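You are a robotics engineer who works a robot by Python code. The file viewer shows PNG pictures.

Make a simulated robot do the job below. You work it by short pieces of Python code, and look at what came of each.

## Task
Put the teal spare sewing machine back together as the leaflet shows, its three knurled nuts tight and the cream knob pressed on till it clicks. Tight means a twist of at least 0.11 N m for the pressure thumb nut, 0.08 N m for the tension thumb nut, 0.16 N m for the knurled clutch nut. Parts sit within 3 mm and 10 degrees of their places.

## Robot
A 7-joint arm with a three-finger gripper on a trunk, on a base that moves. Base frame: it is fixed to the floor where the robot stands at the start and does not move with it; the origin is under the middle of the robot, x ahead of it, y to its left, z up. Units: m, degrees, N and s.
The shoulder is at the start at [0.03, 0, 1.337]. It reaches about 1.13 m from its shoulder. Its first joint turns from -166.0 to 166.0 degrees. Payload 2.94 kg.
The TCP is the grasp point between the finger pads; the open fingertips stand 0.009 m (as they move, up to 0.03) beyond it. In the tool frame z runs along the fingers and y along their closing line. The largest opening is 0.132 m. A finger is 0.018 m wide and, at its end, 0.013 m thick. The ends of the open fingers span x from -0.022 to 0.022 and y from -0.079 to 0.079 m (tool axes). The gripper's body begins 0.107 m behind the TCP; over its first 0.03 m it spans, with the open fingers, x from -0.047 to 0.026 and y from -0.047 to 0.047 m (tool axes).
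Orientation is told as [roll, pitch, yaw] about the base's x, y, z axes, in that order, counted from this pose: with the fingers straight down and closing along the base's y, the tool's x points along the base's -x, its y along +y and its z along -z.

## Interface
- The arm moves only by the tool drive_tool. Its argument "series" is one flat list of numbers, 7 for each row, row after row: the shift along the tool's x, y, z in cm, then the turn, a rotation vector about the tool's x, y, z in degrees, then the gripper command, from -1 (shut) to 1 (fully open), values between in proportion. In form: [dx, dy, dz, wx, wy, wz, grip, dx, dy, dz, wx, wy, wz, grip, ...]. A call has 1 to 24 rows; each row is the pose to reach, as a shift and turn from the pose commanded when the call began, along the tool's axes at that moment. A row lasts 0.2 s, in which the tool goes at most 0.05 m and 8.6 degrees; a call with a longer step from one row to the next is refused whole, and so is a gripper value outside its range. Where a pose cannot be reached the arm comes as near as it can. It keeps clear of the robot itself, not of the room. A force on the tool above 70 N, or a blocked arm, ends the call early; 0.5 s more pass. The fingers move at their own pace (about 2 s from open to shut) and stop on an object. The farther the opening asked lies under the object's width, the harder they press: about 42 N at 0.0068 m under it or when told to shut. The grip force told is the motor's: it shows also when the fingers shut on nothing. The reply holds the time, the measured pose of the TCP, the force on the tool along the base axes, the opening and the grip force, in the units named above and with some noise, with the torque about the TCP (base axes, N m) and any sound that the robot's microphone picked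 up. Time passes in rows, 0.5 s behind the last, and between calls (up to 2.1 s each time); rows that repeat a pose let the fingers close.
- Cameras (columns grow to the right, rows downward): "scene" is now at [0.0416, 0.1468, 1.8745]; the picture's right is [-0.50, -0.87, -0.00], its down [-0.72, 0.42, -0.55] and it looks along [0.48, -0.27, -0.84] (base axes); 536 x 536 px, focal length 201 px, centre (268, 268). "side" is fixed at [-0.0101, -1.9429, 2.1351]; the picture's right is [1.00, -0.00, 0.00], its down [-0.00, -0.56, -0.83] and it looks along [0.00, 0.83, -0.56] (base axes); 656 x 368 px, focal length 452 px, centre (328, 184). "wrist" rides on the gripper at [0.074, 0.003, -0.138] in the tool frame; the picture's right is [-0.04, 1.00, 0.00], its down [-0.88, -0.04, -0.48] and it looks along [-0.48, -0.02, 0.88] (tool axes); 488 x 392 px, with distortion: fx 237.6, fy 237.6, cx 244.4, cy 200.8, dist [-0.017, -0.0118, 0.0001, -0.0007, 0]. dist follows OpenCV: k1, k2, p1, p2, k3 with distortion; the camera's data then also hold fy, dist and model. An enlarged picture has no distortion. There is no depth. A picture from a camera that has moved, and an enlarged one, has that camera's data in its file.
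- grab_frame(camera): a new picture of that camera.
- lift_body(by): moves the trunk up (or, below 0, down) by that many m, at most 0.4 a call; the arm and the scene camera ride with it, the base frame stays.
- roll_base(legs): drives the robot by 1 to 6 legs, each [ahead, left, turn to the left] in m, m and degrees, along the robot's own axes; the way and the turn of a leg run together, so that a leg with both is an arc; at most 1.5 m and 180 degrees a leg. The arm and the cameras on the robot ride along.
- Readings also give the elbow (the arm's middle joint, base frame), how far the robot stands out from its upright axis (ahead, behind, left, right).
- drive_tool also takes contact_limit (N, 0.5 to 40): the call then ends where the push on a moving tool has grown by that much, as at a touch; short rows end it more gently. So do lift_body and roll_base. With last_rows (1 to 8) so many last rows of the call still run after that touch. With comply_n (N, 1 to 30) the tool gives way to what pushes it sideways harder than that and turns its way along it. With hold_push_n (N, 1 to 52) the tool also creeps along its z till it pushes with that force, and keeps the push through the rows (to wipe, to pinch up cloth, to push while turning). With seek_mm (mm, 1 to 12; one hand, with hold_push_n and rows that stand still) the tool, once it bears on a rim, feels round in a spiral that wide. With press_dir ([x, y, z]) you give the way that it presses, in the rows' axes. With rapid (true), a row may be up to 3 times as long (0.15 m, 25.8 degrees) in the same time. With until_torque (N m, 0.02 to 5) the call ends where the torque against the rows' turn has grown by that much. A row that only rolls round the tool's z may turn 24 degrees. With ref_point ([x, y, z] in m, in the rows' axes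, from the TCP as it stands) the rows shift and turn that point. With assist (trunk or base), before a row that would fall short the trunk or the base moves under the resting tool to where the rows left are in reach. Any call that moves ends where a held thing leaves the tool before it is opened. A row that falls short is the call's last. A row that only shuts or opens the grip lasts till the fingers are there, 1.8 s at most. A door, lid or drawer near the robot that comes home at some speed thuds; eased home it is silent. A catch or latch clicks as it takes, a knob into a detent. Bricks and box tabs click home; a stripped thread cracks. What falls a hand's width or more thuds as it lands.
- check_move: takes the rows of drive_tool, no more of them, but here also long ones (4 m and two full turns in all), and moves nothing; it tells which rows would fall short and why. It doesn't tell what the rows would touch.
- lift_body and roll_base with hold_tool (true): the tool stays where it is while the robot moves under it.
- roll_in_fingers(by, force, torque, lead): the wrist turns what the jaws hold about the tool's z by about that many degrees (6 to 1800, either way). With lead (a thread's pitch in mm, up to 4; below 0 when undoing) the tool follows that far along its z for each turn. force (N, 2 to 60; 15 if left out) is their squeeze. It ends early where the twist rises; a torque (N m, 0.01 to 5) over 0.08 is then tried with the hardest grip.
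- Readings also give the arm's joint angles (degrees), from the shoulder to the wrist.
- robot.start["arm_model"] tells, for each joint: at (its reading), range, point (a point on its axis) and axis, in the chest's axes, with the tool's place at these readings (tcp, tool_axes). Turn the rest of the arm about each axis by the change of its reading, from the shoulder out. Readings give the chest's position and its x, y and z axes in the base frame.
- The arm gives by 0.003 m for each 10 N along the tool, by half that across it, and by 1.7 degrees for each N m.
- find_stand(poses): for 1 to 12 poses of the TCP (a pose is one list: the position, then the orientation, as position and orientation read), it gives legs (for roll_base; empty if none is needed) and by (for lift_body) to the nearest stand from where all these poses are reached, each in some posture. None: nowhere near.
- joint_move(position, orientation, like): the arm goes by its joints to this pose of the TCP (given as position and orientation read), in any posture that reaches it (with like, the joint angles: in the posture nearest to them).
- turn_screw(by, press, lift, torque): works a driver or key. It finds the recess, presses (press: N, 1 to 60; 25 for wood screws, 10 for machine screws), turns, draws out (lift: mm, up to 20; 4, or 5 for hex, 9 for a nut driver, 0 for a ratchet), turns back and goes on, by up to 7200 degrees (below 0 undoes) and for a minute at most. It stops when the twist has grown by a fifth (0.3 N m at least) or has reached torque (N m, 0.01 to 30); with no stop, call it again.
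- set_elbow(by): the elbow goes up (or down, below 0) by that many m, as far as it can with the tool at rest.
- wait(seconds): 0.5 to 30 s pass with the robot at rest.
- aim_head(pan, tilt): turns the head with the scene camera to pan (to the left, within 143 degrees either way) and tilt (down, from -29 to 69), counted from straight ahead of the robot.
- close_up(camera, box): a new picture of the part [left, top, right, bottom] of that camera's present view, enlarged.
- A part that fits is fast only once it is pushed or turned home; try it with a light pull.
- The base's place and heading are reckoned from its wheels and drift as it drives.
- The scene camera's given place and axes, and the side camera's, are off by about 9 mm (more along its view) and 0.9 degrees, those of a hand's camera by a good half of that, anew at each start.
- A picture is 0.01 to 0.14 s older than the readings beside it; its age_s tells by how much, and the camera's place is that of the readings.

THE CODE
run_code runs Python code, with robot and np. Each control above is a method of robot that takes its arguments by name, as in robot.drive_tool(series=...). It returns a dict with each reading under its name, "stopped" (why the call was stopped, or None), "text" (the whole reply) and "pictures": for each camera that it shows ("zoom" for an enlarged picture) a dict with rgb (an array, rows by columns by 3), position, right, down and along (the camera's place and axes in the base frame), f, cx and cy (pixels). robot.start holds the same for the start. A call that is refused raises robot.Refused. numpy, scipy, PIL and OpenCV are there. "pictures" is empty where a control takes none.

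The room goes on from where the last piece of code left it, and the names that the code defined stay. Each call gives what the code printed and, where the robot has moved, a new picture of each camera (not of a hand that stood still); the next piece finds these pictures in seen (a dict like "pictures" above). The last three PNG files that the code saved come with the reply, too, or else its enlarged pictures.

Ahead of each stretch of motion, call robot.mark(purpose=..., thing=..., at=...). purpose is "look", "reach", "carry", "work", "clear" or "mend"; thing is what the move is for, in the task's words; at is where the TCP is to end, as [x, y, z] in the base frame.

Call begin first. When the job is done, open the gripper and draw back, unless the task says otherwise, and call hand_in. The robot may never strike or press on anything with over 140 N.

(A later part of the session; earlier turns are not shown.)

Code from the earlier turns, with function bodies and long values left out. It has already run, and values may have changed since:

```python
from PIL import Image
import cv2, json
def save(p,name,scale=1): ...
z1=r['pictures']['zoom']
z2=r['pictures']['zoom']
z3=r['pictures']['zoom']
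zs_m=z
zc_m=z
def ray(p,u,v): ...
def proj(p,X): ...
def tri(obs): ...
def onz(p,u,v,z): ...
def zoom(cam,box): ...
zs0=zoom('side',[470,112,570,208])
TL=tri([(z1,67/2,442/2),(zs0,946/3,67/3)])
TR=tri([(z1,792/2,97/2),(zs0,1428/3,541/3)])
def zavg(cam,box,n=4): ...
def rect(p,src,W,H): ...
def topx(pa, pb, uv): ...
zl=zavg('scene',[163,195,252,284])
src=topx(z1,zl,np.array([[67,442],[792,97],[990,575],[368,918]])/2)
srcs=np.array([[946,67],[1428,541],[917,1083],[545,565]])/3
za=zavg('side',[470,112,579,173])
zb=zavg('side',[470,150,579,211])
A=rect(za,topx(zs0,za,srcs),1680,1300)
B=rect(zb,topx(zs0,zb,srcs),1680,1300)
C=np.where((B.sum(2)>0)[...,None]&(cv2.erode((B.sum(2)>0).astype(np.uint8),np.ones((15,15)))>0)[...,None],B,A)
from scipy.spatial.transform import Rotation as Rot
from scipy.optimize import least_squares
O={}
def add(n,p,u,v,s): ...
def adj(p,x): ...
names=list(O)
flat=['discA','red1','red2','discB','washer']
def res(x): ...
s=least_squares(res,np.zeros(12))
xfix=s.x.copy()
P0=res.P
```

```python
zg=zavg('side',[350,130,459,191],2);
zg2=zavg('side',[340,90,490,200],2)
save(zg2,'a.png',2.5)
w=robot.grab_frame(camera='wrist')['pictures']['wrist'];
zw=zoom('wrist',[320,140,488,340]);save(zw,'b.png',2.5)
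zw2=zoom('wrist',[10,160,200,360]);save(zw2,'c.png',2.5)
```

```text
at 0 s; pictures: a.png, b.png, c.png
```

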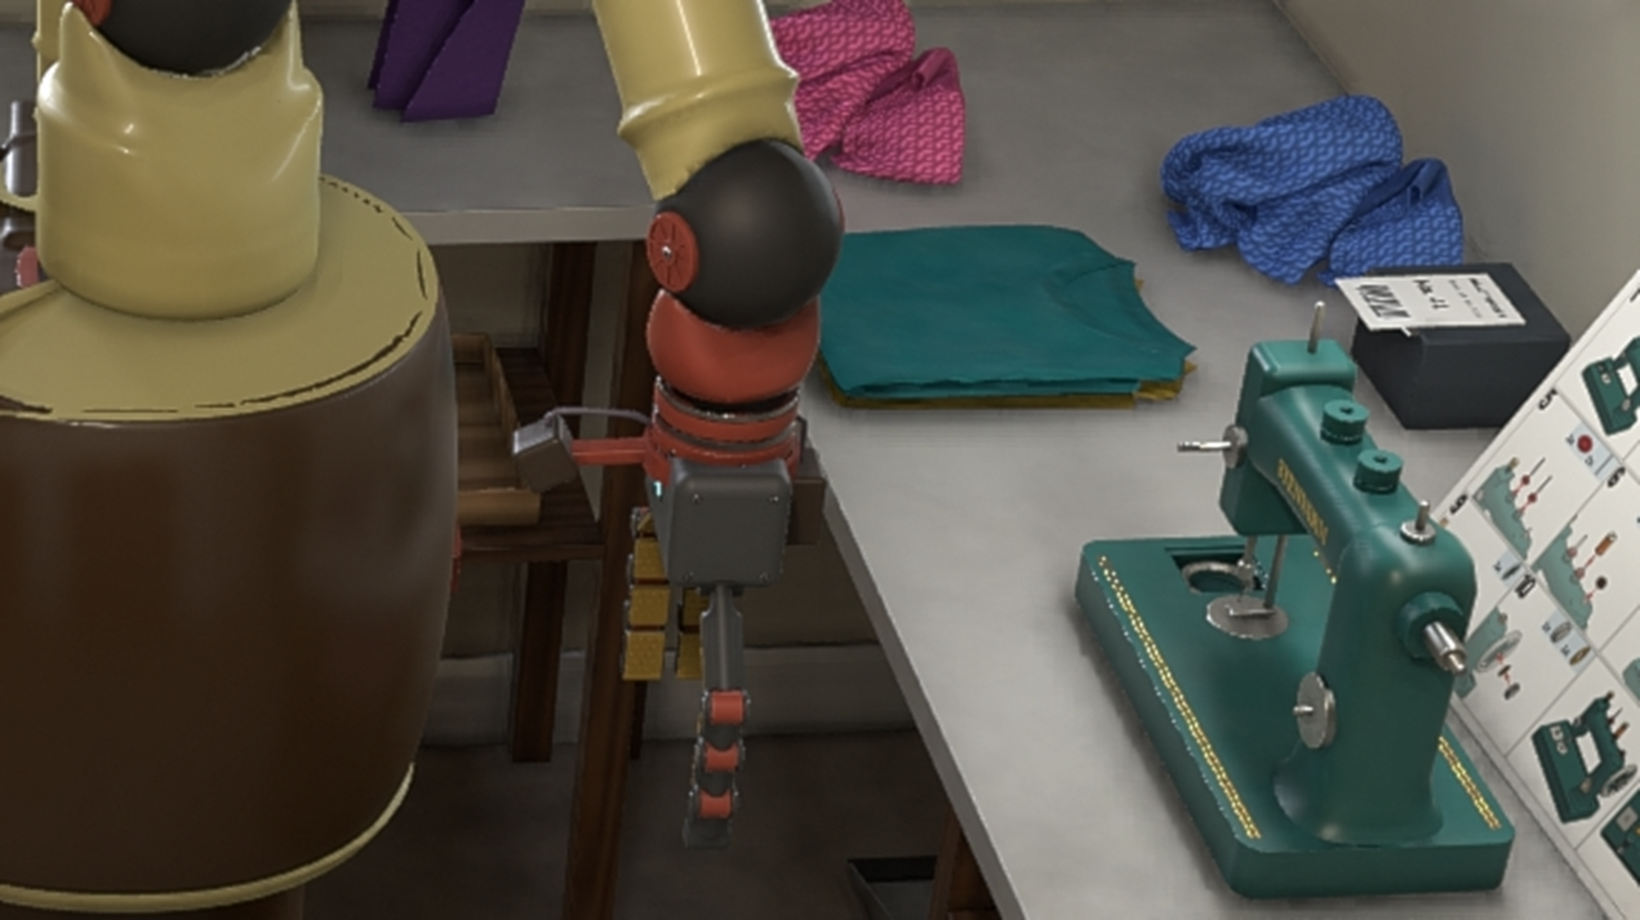

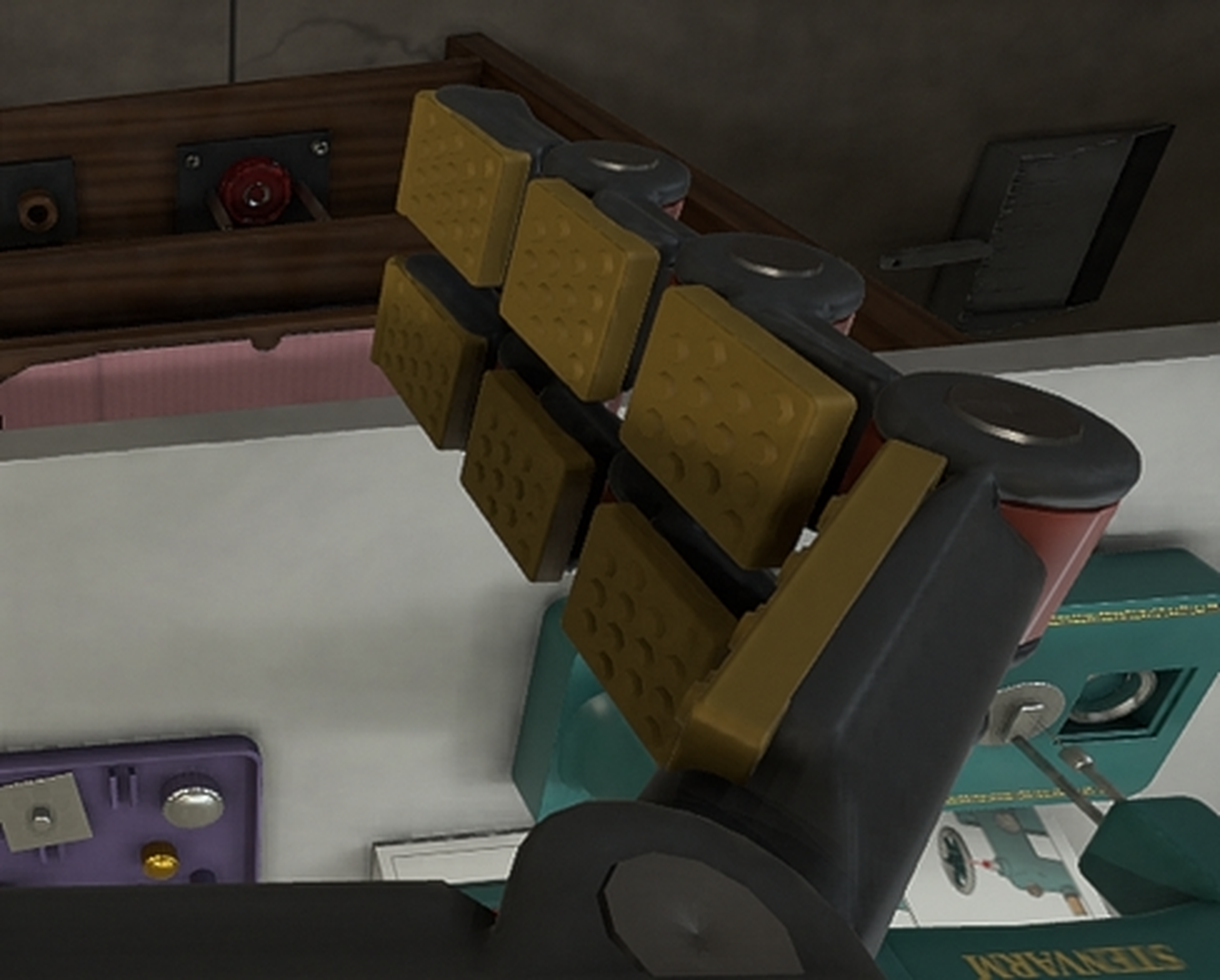

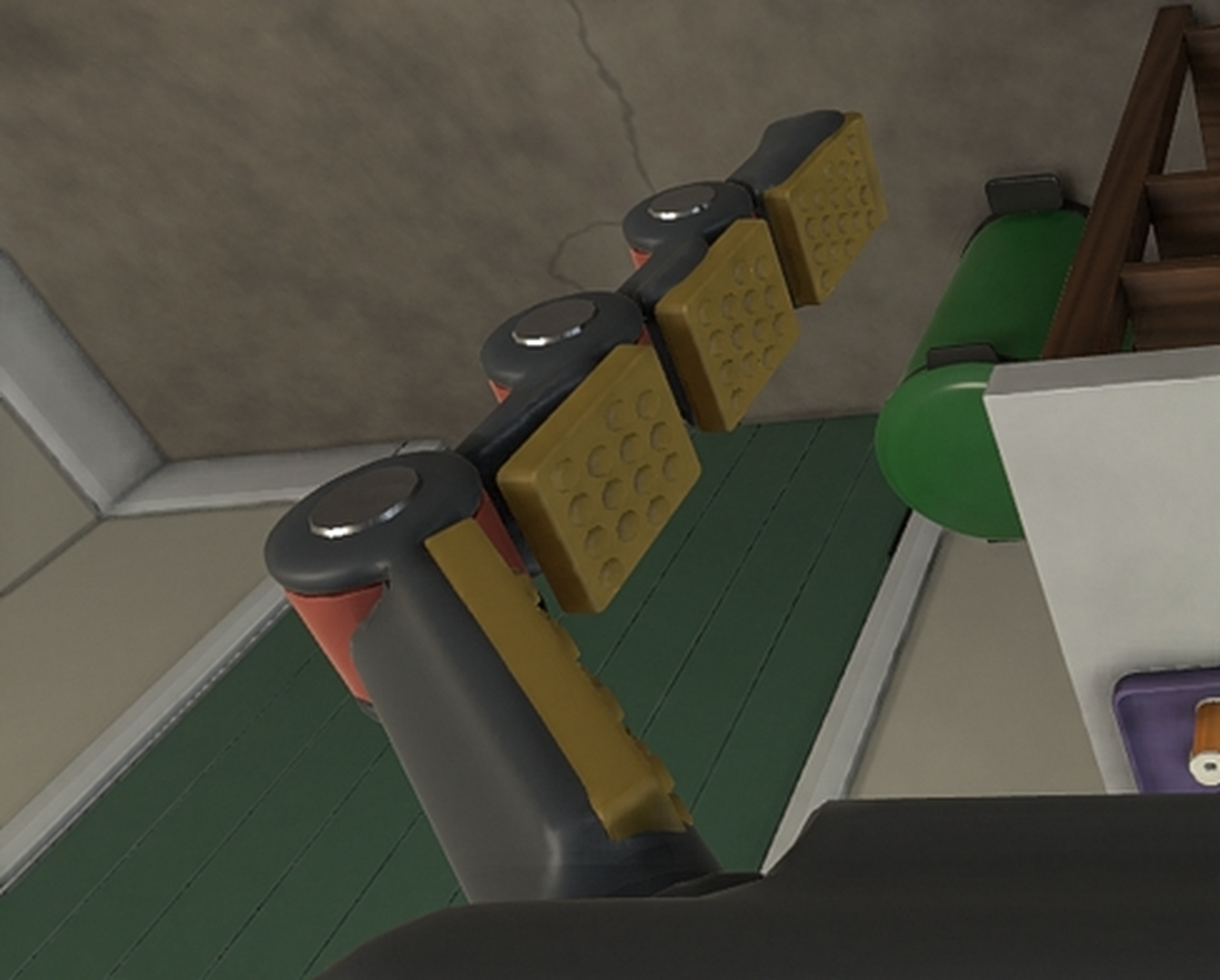

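```python
sc=robot.grab_frame(camera='scene')['pictures']['scene'];sd=robot.grab_frame(camera='side')['pictures']['side']
za=zavg('scene',[130,60,350,280],1);save(za,'a.png',2.5)
zb=zavg('side',[400,0,656,290],1);save(zb,'b.png',3)
save(zg,'c.png',2.5)
```

```text
at 0 s; pictures: a.png, b.png, c.png
```

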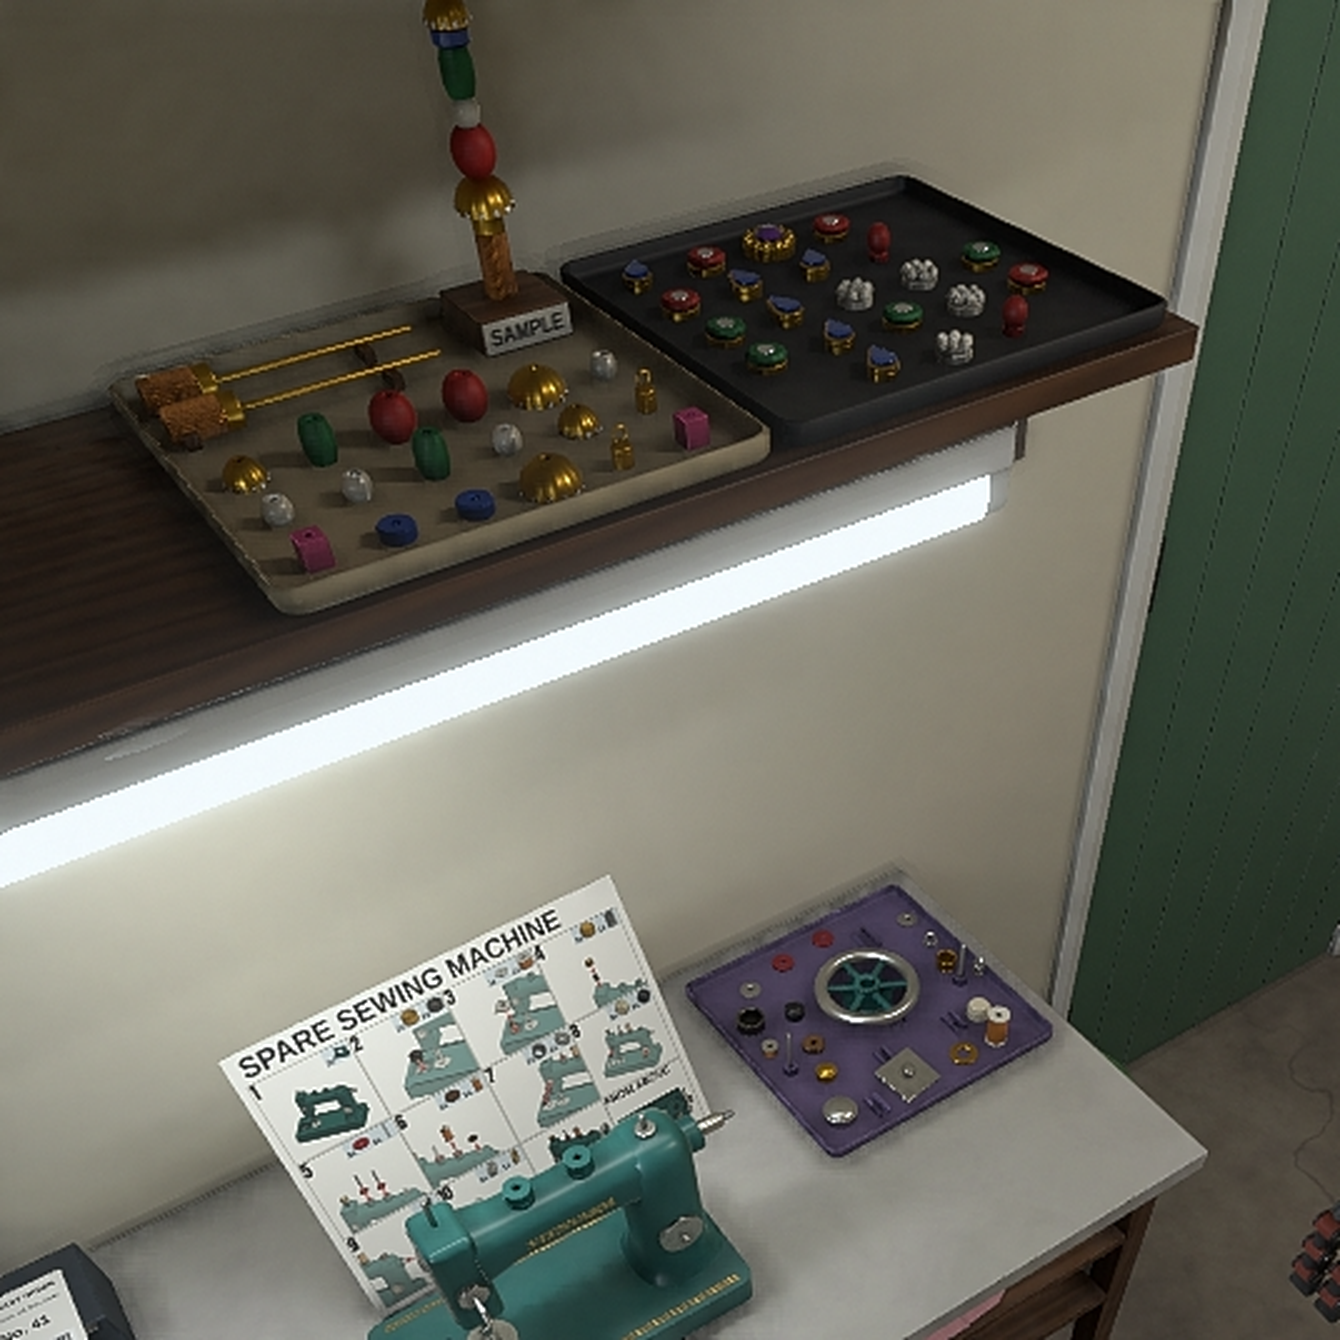

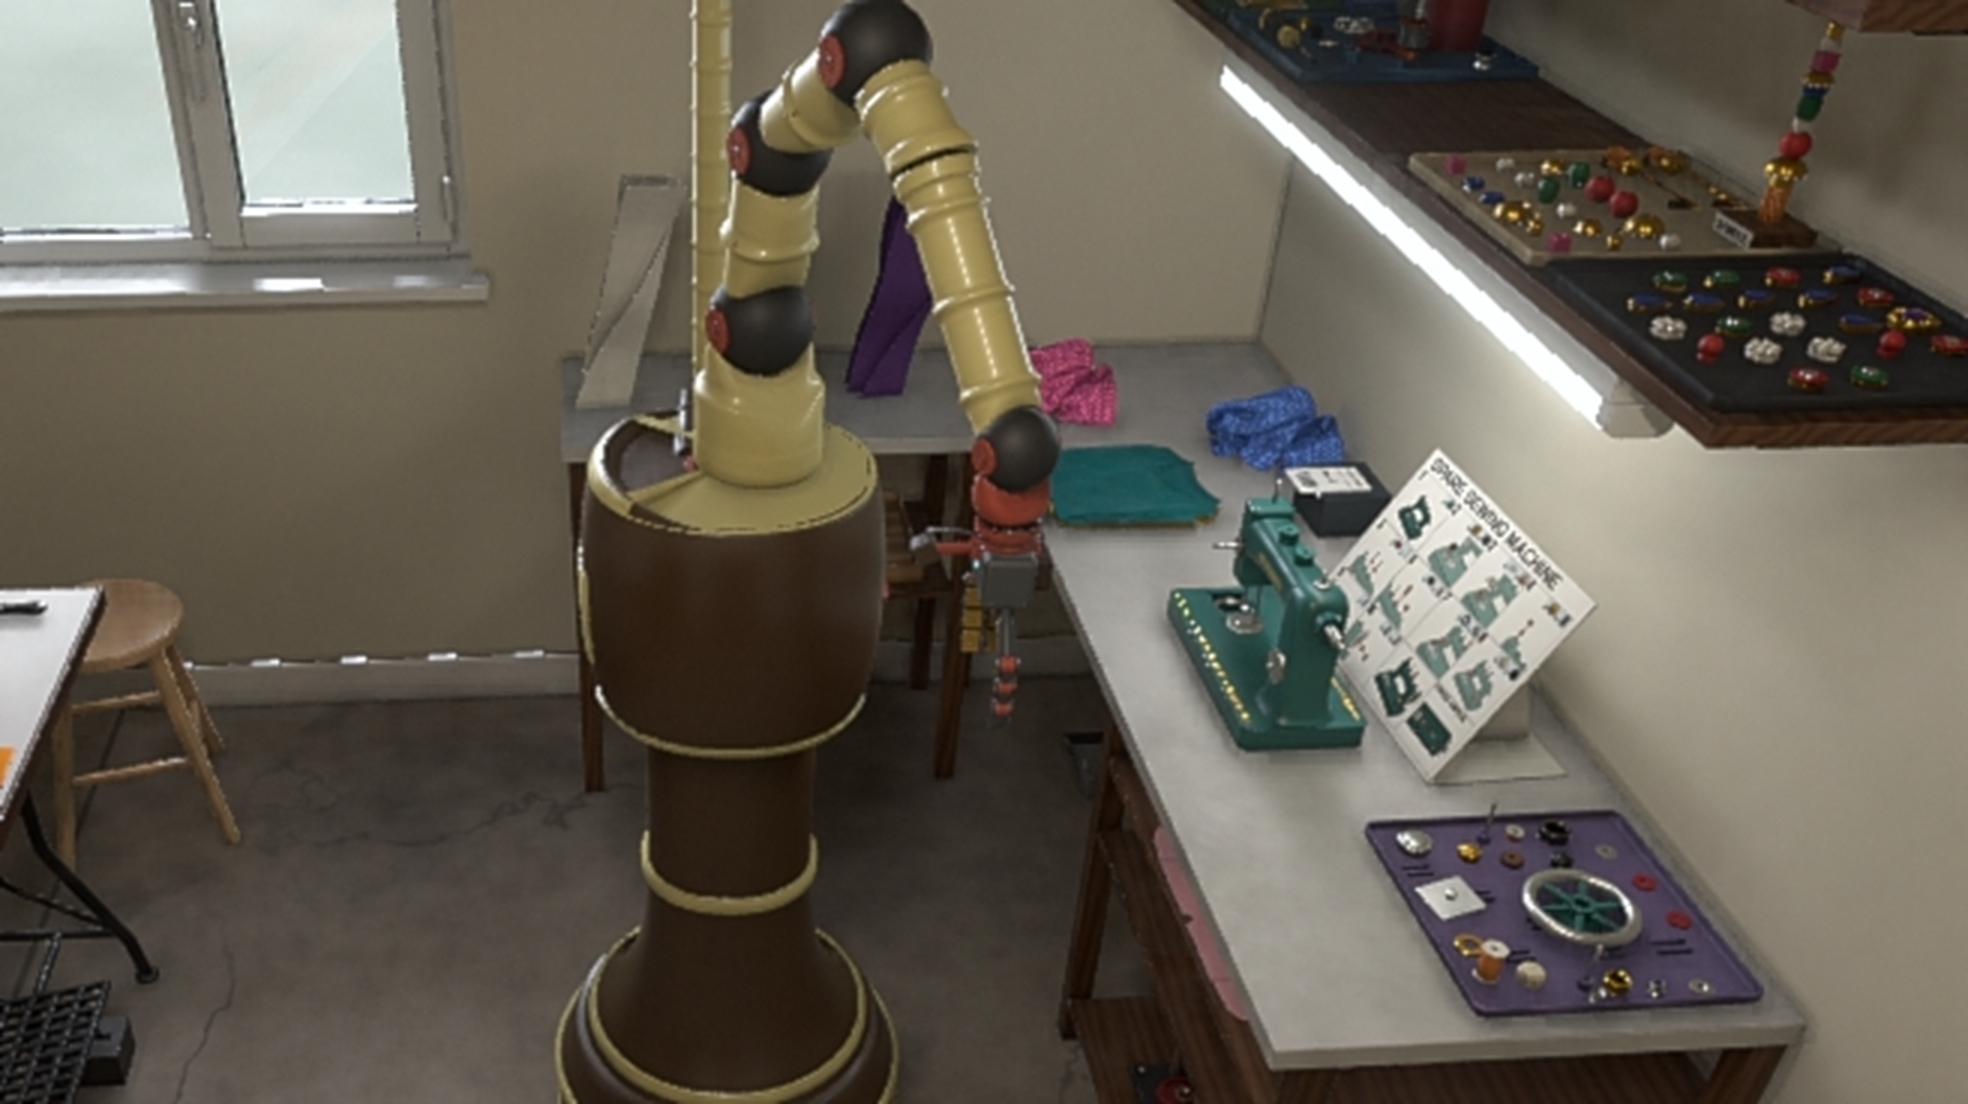

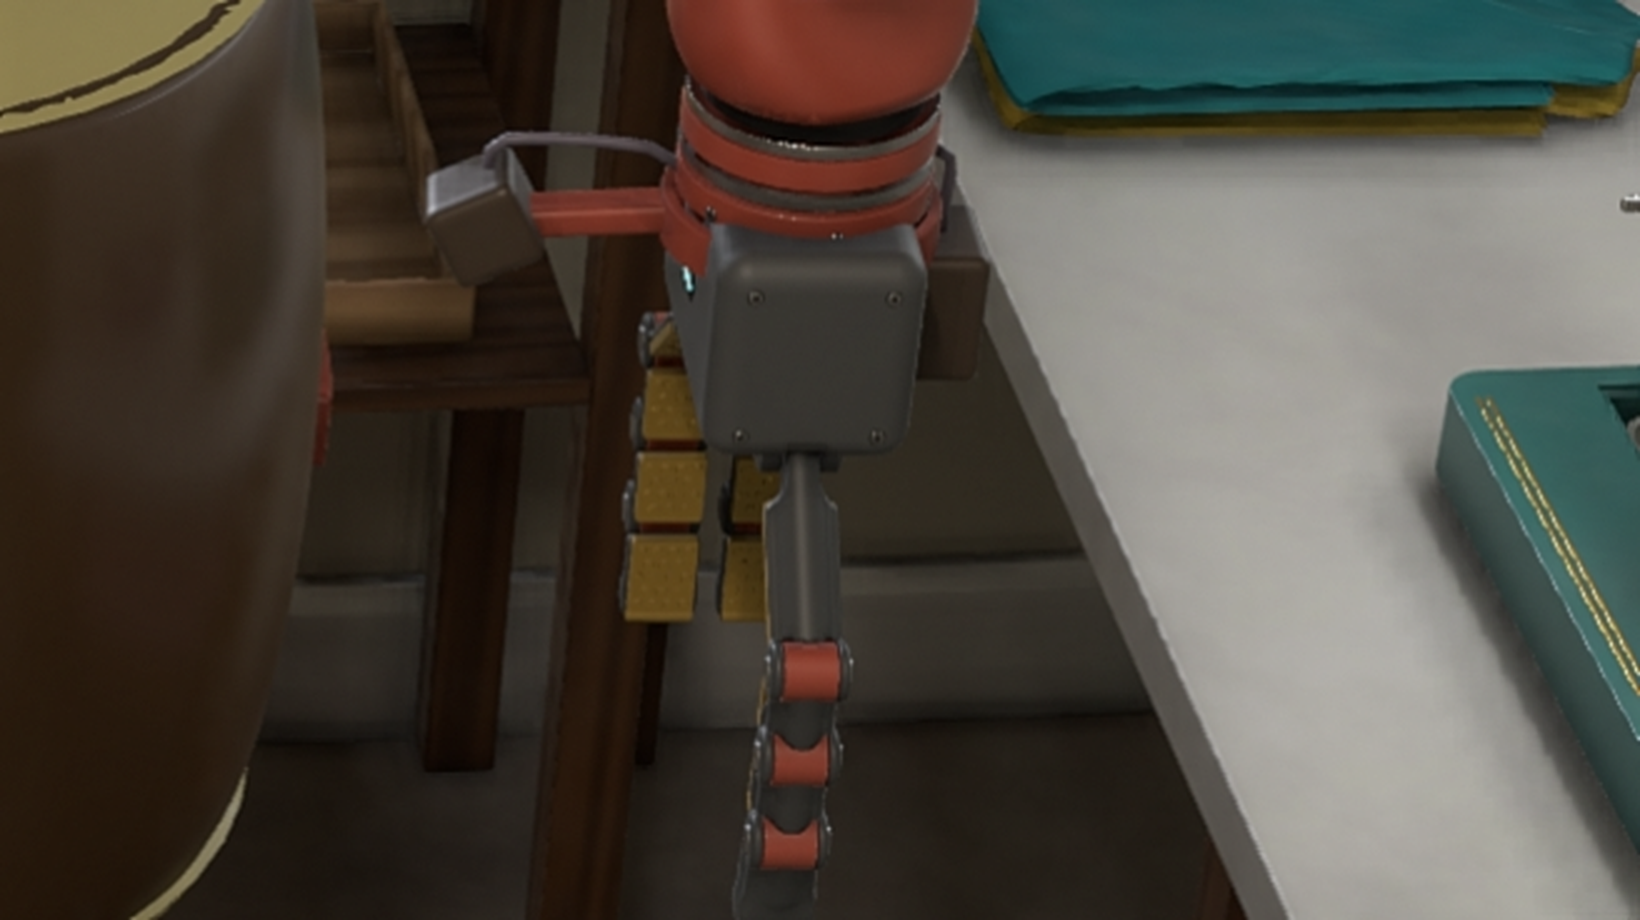

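```python
def A_(p): return adj(p,xfix[:6])
def B_(p): return adj(p,xfix[6:12])
def t2(pa,a,sa,pb,b,sb): return tri([(A_(pa),a[0]/sa,a[1]/sa),(B_(pb),b[0]/sb,b[1]/sb)])
print('shelf corner top',t2(za,(1197,327),2.5,zb,(1708,425),3))
print('shelf corner bot',t2(za,(1192,358),2.5,zb,(1703,448),3))
print('lamp end',t2(za,(990,495),2.5,zb,(1598,410),3))
print('bench front corner',t2(za,(1207,1153),2.5,zb,(1277,1052),3))
print('bench back corner',onz(B_(zb),1805/3,1025/3,0.778),onz(B_(zb),1258/3,342/3,0.778),onz(B_(zb),1048/3,545/3,0.778))
for n,a,b in[('trayFL',(443,772),(134,120)),('trayFR',(866,525),(445,640)),('trayBR',(556,242),(1229,585)),('trayBL',(151,437),(820,82))]:print(n,t2(z2,a,2,z3,b,2))
for n,a,b in[('bedFL',(325,1143),(410,375)),('bedFR',(1091,712),(645,815)),('holeFL',(286,1031),(529,375)),('holeBL',(227,925),(647,371))]:print(n,t2(zc_m,a,2.5,zs_m,b,2.5))
for n,a in [('holeFR',(416,963)),('holeBR',(357,859)),('holeFL',(286,1031)),('holeBL',(227,925)),('bedBL',(155,845))]: print(n,onz(A_(zc_m),a[0]/2.5,a[1]/2.5,0.8145))
for n,a in [('headFL',(318,680)),('headBL',(250,570)),('headFR',(412,632))]: print(n,onz(A_(zc_m),a[0]/2.5,a[1]/2.5,1.008))
am=robot.start['arm_model']
J0=np.array(am['at']);JP=np.array(am['point']);JA=np.array(am['axis']);JA/=np.linalg.norm(JA,axis=1)[:,None]
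JR=np.array(am['range'])
def fk(q,chest=None):
    R=np.eye(3);t=np.zeros(3);pts=[]
    for i in range(7):
        pts.append(R@JP[i]+t)
        Ri=Rot.from_rotvec(JA[i]*np.radians(q[i]-J0[i])).as_matrix()
        t=R@(JP[i]-Ri@JP[i])+t;R=R@Ri
    tcp=R@np.array(am['tcp'])+t;Rt=R@np.array(am['tool_axes']).T
    return np.array(pts),tcp,Rt
pts,tcp,Rt=fk(np.zeros(7));print(pts,tcp,Rt)
```

```text
shelf corner top (array([ 0.8274, -0.6131,  1.4979]), array([0.0018, 0.0018]))
shelf corner bot (array([ 0.8288, -0.6156,  1.4776]), array([0.0018, 0.0018]))
lamp end (array([ 0.827 , -0.4383,  1.4274]), array([0.0003, 0.0003]))
bench front corner (array([ 0.59  , -0.6474,  0.7741]), array([0.0015, 0.0015]))
bench back corner [ 1.1769 -0.6058  0.778 ] [1.0481 1.2378 0.778 ] [0.5114 0.4316 0.778 ]
trayFL (array([ 0.7941, -0.2767,  0.7877]), array([0.0023, 0.0023]))
trayFR (array([ 0.8228, -0.5984,  0.7878]), array([0.0018, 0.0018]))
trayBR (array([ 1.1433, -0.5704,  0.7919]), array([0.0001, 0.0001]))
trayBL (array([ 1.1152, -0.2509,  0.7934]), array([0.0006, 0.0006]))
bedFL (array([0.6591, 0.2365, 0.8107]), array([0.0002, 0.0002]))
bedFR (array([ 0.6808, -0.1111,  0.8136]), array([0.0001, 0.0001]))
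holeFL (array([0.712 , 0.2328, 0.8131]), array([0.0007, 0.0007]))
holeBL (array([0.768 , 0.2368, 0.8138]), array([0.0004, 0.0004]))
holeFR [0.7127 0.1774 0.8145]
holeBR [0.7703 0.1807 0.8145]
holeFL [0.7103 0.2327 0.8145]
holeBL [0.768  0.2368 0.8145]
bedBL [0.819  0.2498 0.8145]
headFL [0.7122 0.1607 1.008 ]
headBL [0.7693 0.1652 1.008 ]
headFR [0.7145 0.1252 1.008 ]
[[ 0.0273  0.0028 -0.1769]
 [ 0.0269  0.0032  0.0011]
 [ 0.0263  0.0038  0.2247]
 [ 0.0675  0.0043  0.4484]
 [ 0.0256  0.0047  0.5804]
 [ 0.0251  0.0054  0.8611]
 [ 0.0249  0.0056  0.9311]] [0.0245 0.006  1.1291] [[ 1.     -0.0001 -0.0021]
 [ 0.0001  1.      0.0024]
 [ 0.0021 -0.0024  1.    ]]
at 0 s; pictures: none, as the robot has not moved
```

```python
rs=[robot.grab_frame(camera='wrist') for _ in range(6)]
print(rs[0].keys(),rs[0]['text'])
for r in rs: p=r['pictures']['wrist'];print(p['position'],p['right'],p['along'],p['age_s'])
def plane(p,a,b,s):
    n=np.cross(ray(p,a[0]/s,a[1]/s),ray(p,b[0]/s,b[1]/s));n/=np.linalg.norm(n);return n,n@p['position']
def line_at(pl1,pl2,y):
    return np.linalg.solve(np.array([pl1[0],pl2[0],[0,1,0]]),[pl1[1],pl2[1],y])
p1=plane(A_(za),(0,857),(990,495),2.5);p2=plane(B_(zb),(1225,78),(1598,410),3)
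for y in(-0.44,0,0.15,0.6):print('lamp',line_at(p1,p2,y))
for uv in[(1600,430),(1640,438),(1672,428),(1615,385)]:
    d=ray(B_(zb),uv[0]/3,uv[1]/3);o=B_(zb)['position'];print(o+d*(-0.452-o[1])/d[1])
for uv in[(1158,830),(1158,860),(1228,1010),(1245,1020)]:print('cloth',onz(B_(zb),uv[0]/3,uv[1]/3,0.72))
R0=np.diag([-1.,1,-1])
def ori2R(o): return Rot.from_euler('xyz',o,degrees=True).as_matrix()@R0
def R2ori(R): return Rot.from_matrix(R@R0.T).as_euler('xyz',degrees=True)
def Rz(a): return Rot.from_euler('z',a,degrees=True).as_matrix()
def Ry(a): return Rot.from_euler('y',a,degrees=True).as_matrix()
def Rx(a): return Rot.from_euler('x',a,degrees=True).as_matrix()
def Rdown(yaw,tilt=0): # tilt: body leans to the camera side
    return Rz(yaw)@Ry(-tilt)@R0
print(Rdown(0,10),R2ori(Rdown(-87,7)))
poses=[[1.023,-0.292,0.82,*R2ori(Rdown(0,7))],[0.989,-0.553,0.82,*R2ori(Rdown(0,7))],[0.74,0.21,0.85,*R2ori(Rdown(-87,7))],[1.11,-0.443,0.81,*R2ori(Rdown(0,4))],[0.75,0.145,1.08,*R2ori(Rdown(0,0))]]
print(robot.find_stand(poses=[[float(v) for v in p] for p in poses])['text'])
```

```text
dict_keys(['stopped', 'text', 'taken', 'pictures']) taken
[ 0.1954 -0.4482  1.2636] [0.0423 0.9991 0.0013] [ 0.4748 -0.019  -0.8799] 0.046
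[ 0.1954 -0.4482  1.2636] [0.0423 0.9991 0.0013] [ 0.4748 -0.019  -0.8799] 0.046
[ 0.1954 -0.4482  1.2636] [0.0423 0.9991 0.0013] [ 0.4748 -0.019  -0.8799] 0.046
[ 0.1954 -0.4482  1.2636] [0.0423 0.9991 0.0013] [ 0.4748 -0.019  -0.8799] 0.046
[ 0.1954 -0.4482  1.2636] [0.0423 0.9991 0.0013] [ 0.4748 -0.019  -0.8799] 0.046
[ 0.1954 -0.4482  1.2636] [0.0423 0.9991 0.0013] [ 0.4748 -0.019  -0.8799] 0.046
lamp [ 0.8217 -0.44    1.431 ]
lamp [0.7884 0.     1.4314]
lamp [0.777  0.15   1.4315]
lamp [0.7429 0.6    1.4319]
[ 0.8273 -0.452   1.4128]
[ 0.8679 -0.452   1.4047]
[ 0.8949 -0.452   1.4154]
[ 0.8275 -0.452   1.4591]
cloth [ 0.563  -0.2069  0.72  ]
cloth [ 0.5506 -0.267   0.72  ]
cloth [ 0.5764 -0.5308  0.72  ]
cloth [ 0.592  -0.5465  0.72  ]
[[-0.9848  0.      0.1736]
 [ 0.      1.      0.    ]
 [-0.1736  0.     -0.9848]] [  0.  -7. -87.]
legs: [[0.3, -0.3, 0.0]]
by: -0.1
at 0 s; pictures: scene, wrist, side
```

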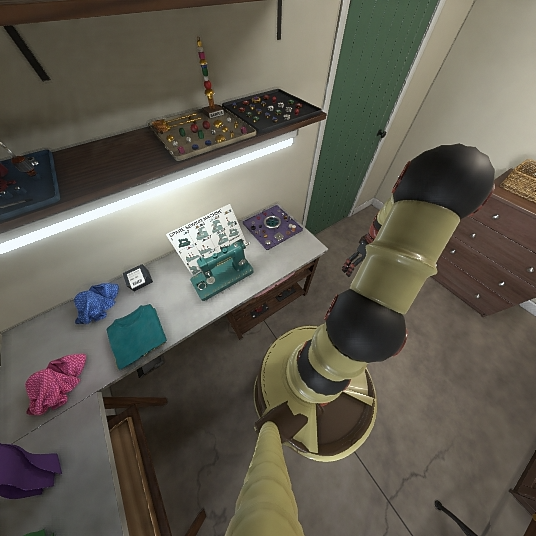

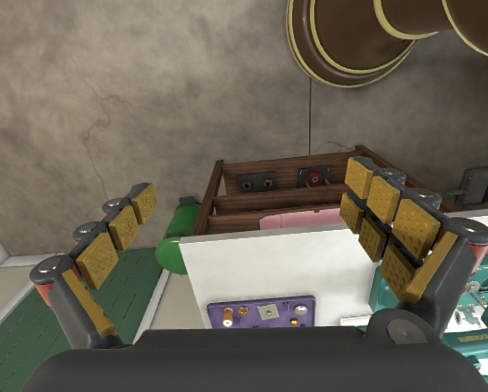

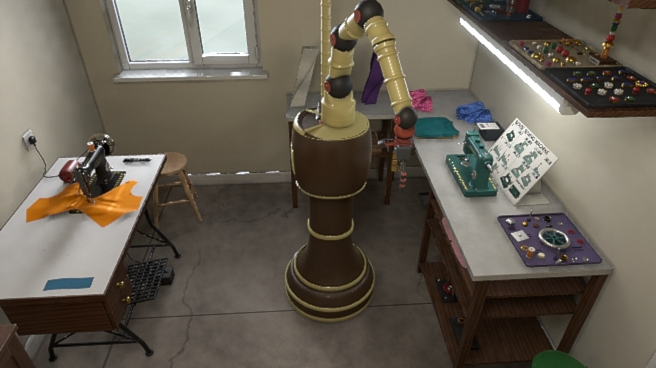

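```python
LOG=[]
S={}
def upd(r,show=True):
    S['r']=r;S['p']=np.array(r['position']);S['R']=ori2R(r['orientation']);S['open']=r['opening'];S['q']=np.array(r['joint angles']);LOG.append({k:v for k,v in r.items() if k!='pictures'})
    if show:
        extra=[l for l in r['text'].split('\n') if not l.startswith(('time','position','orientation','contact_force','ft_torque','opening','grasp_force','joint angles','elbow','trunk travel','robot x','stands out','chest','head pan'))]
        print('t',r['time'],'p',r['position'],'o',r['orientation'],'F',r['contact_force'],'T',r['ft_torque'],'open',r['opening'],'gf',r['grasp_force'],'stop',r['stopped'],extra)
    return r
def mark(purpose,thing,at): robot.mark(purpose=purpose,thing=thing,at=[round(float(v),4) for v in at])
mark('reach','black hook cup',[1.02,-0.292,0.82])
r=upd(robot.roll_base(legs=[[0.265,-0.30,0]]));print(r['text'])
r=upd(robot.lift_body(by=-0.21));print(r['text'])
```

```text
t 2.4 p [0.538, -0.7581, 1.127] o [0.1, 0.2, -0.1] F [0.5, -0.5, -0.7] T [0.08, 0.02, 0.02] open 0.1323 gf 0.0 stop None []
time: 2.4
position: [0.538, -0.7581, 1.127]
orientation: [0.1, 0.2, -0.1]
contact_force: [0.5, -0.5, -0.7]
ft_torque: [0.08, 0.02, 0.02]
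opening: 0.1323
grasp_force: 0.0
joint angles: [62.2, 8.7, 33.2, 99.8, 0.0, 38.2, -62.2]
elbow: [0.3974, -0.4974, 1.6955]
trunk travel left (down, up): [-0.401, 0.139]
robot x, y, heading: [0.2689, -0.3082, -0.1]
stands out: [0.332, 0.302, 0.27, 0.539]
chest position: [0.275, -0.3144, 1.3357]
chest axes: [[1.0, -0.0024, -0.0045], [0.0025, 1.0, 0.0051], [0.0044, -0.0052, 1.0]]
head pan, tilt: [-29.9, 56.5]
t 5.7 p [0.5368, -0.7581, 0.9165] o [0.0, 0.1, -0.1] F [-0.5, -0.3, -0.3] T [-0.03, 0.03, -0.01] open 0.1323 gf 0.0 stop None []
time: 5.7
position: [0.5368, -0.7581, 0.9165]
orientation: [0.0, 0.1, -0.1]
contact_force: [-0.5, -0.3, -0.3]
ft_torque: [-0.03, 0.03, -0.01]
opening: 0.1323
grasp_force: 0.0
joint angles: [62.1, 9.0, 33.9, 98.7, 0.0, 38.3, -62.1]
elbow: [0.3993, -0.4971, 1.4844]
trunk travel left (down, up): [-0.191, 0.349]
robot x, y, heading: [0.2684, -0.3077, -0.1]
stands out: [0.331, 0.302, 0.27, 0.538]
chest position: [0.2709, -0.3101, 1.1284]
chest axes: [[1.0, -0.0025, -0.0022], [0.0025, 1.0, 0.0023], [0.0022, -0.0023, 1.0]]
head pan, tilt: [-29.9, 56.5]
at 6 s; pictures: scene, wrist, side
```

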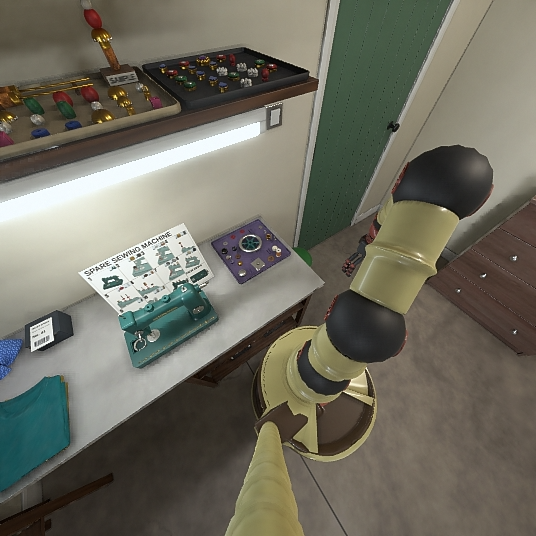

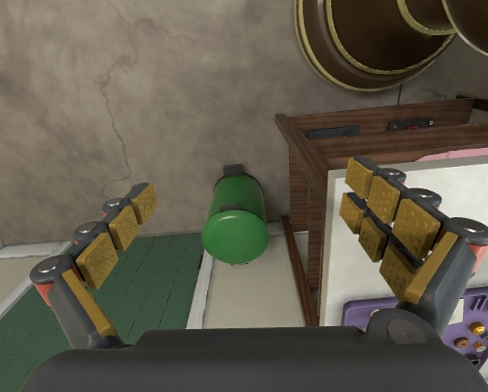

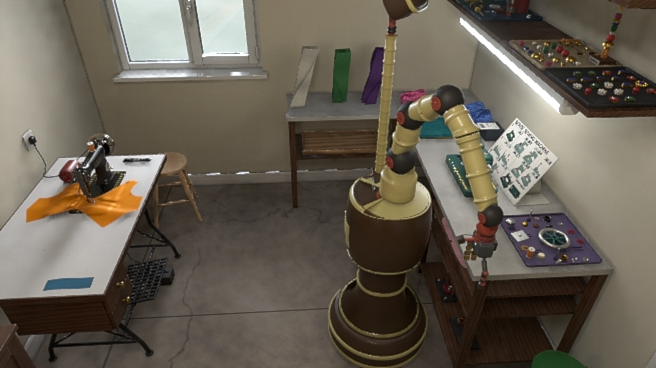

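```python
c2_tray=zavg('scene',[206,205,295,294],4);save(c2_tray,'a.png',2.5)
c2_m=zavg('scene',[115,278,204,367],4);c2_m2=zavg('scene',[140,265,229,354],4);save(c2_m,'b.png',2.5)
fl0=zavg('wrist',[90,175,171,240],3);fr0=zavg('wrist',[325,150,437,240],3)
im=np.concatenate([fl0['rgb'],fr0['rgb']],1);Image.fromarray(im).resize((im.shape[1]*2,im.shape[0]*2),Image.LANCZOS).save('c.png')
```

```text
at 6 s; pictures: a.png, b.png, c.png
```

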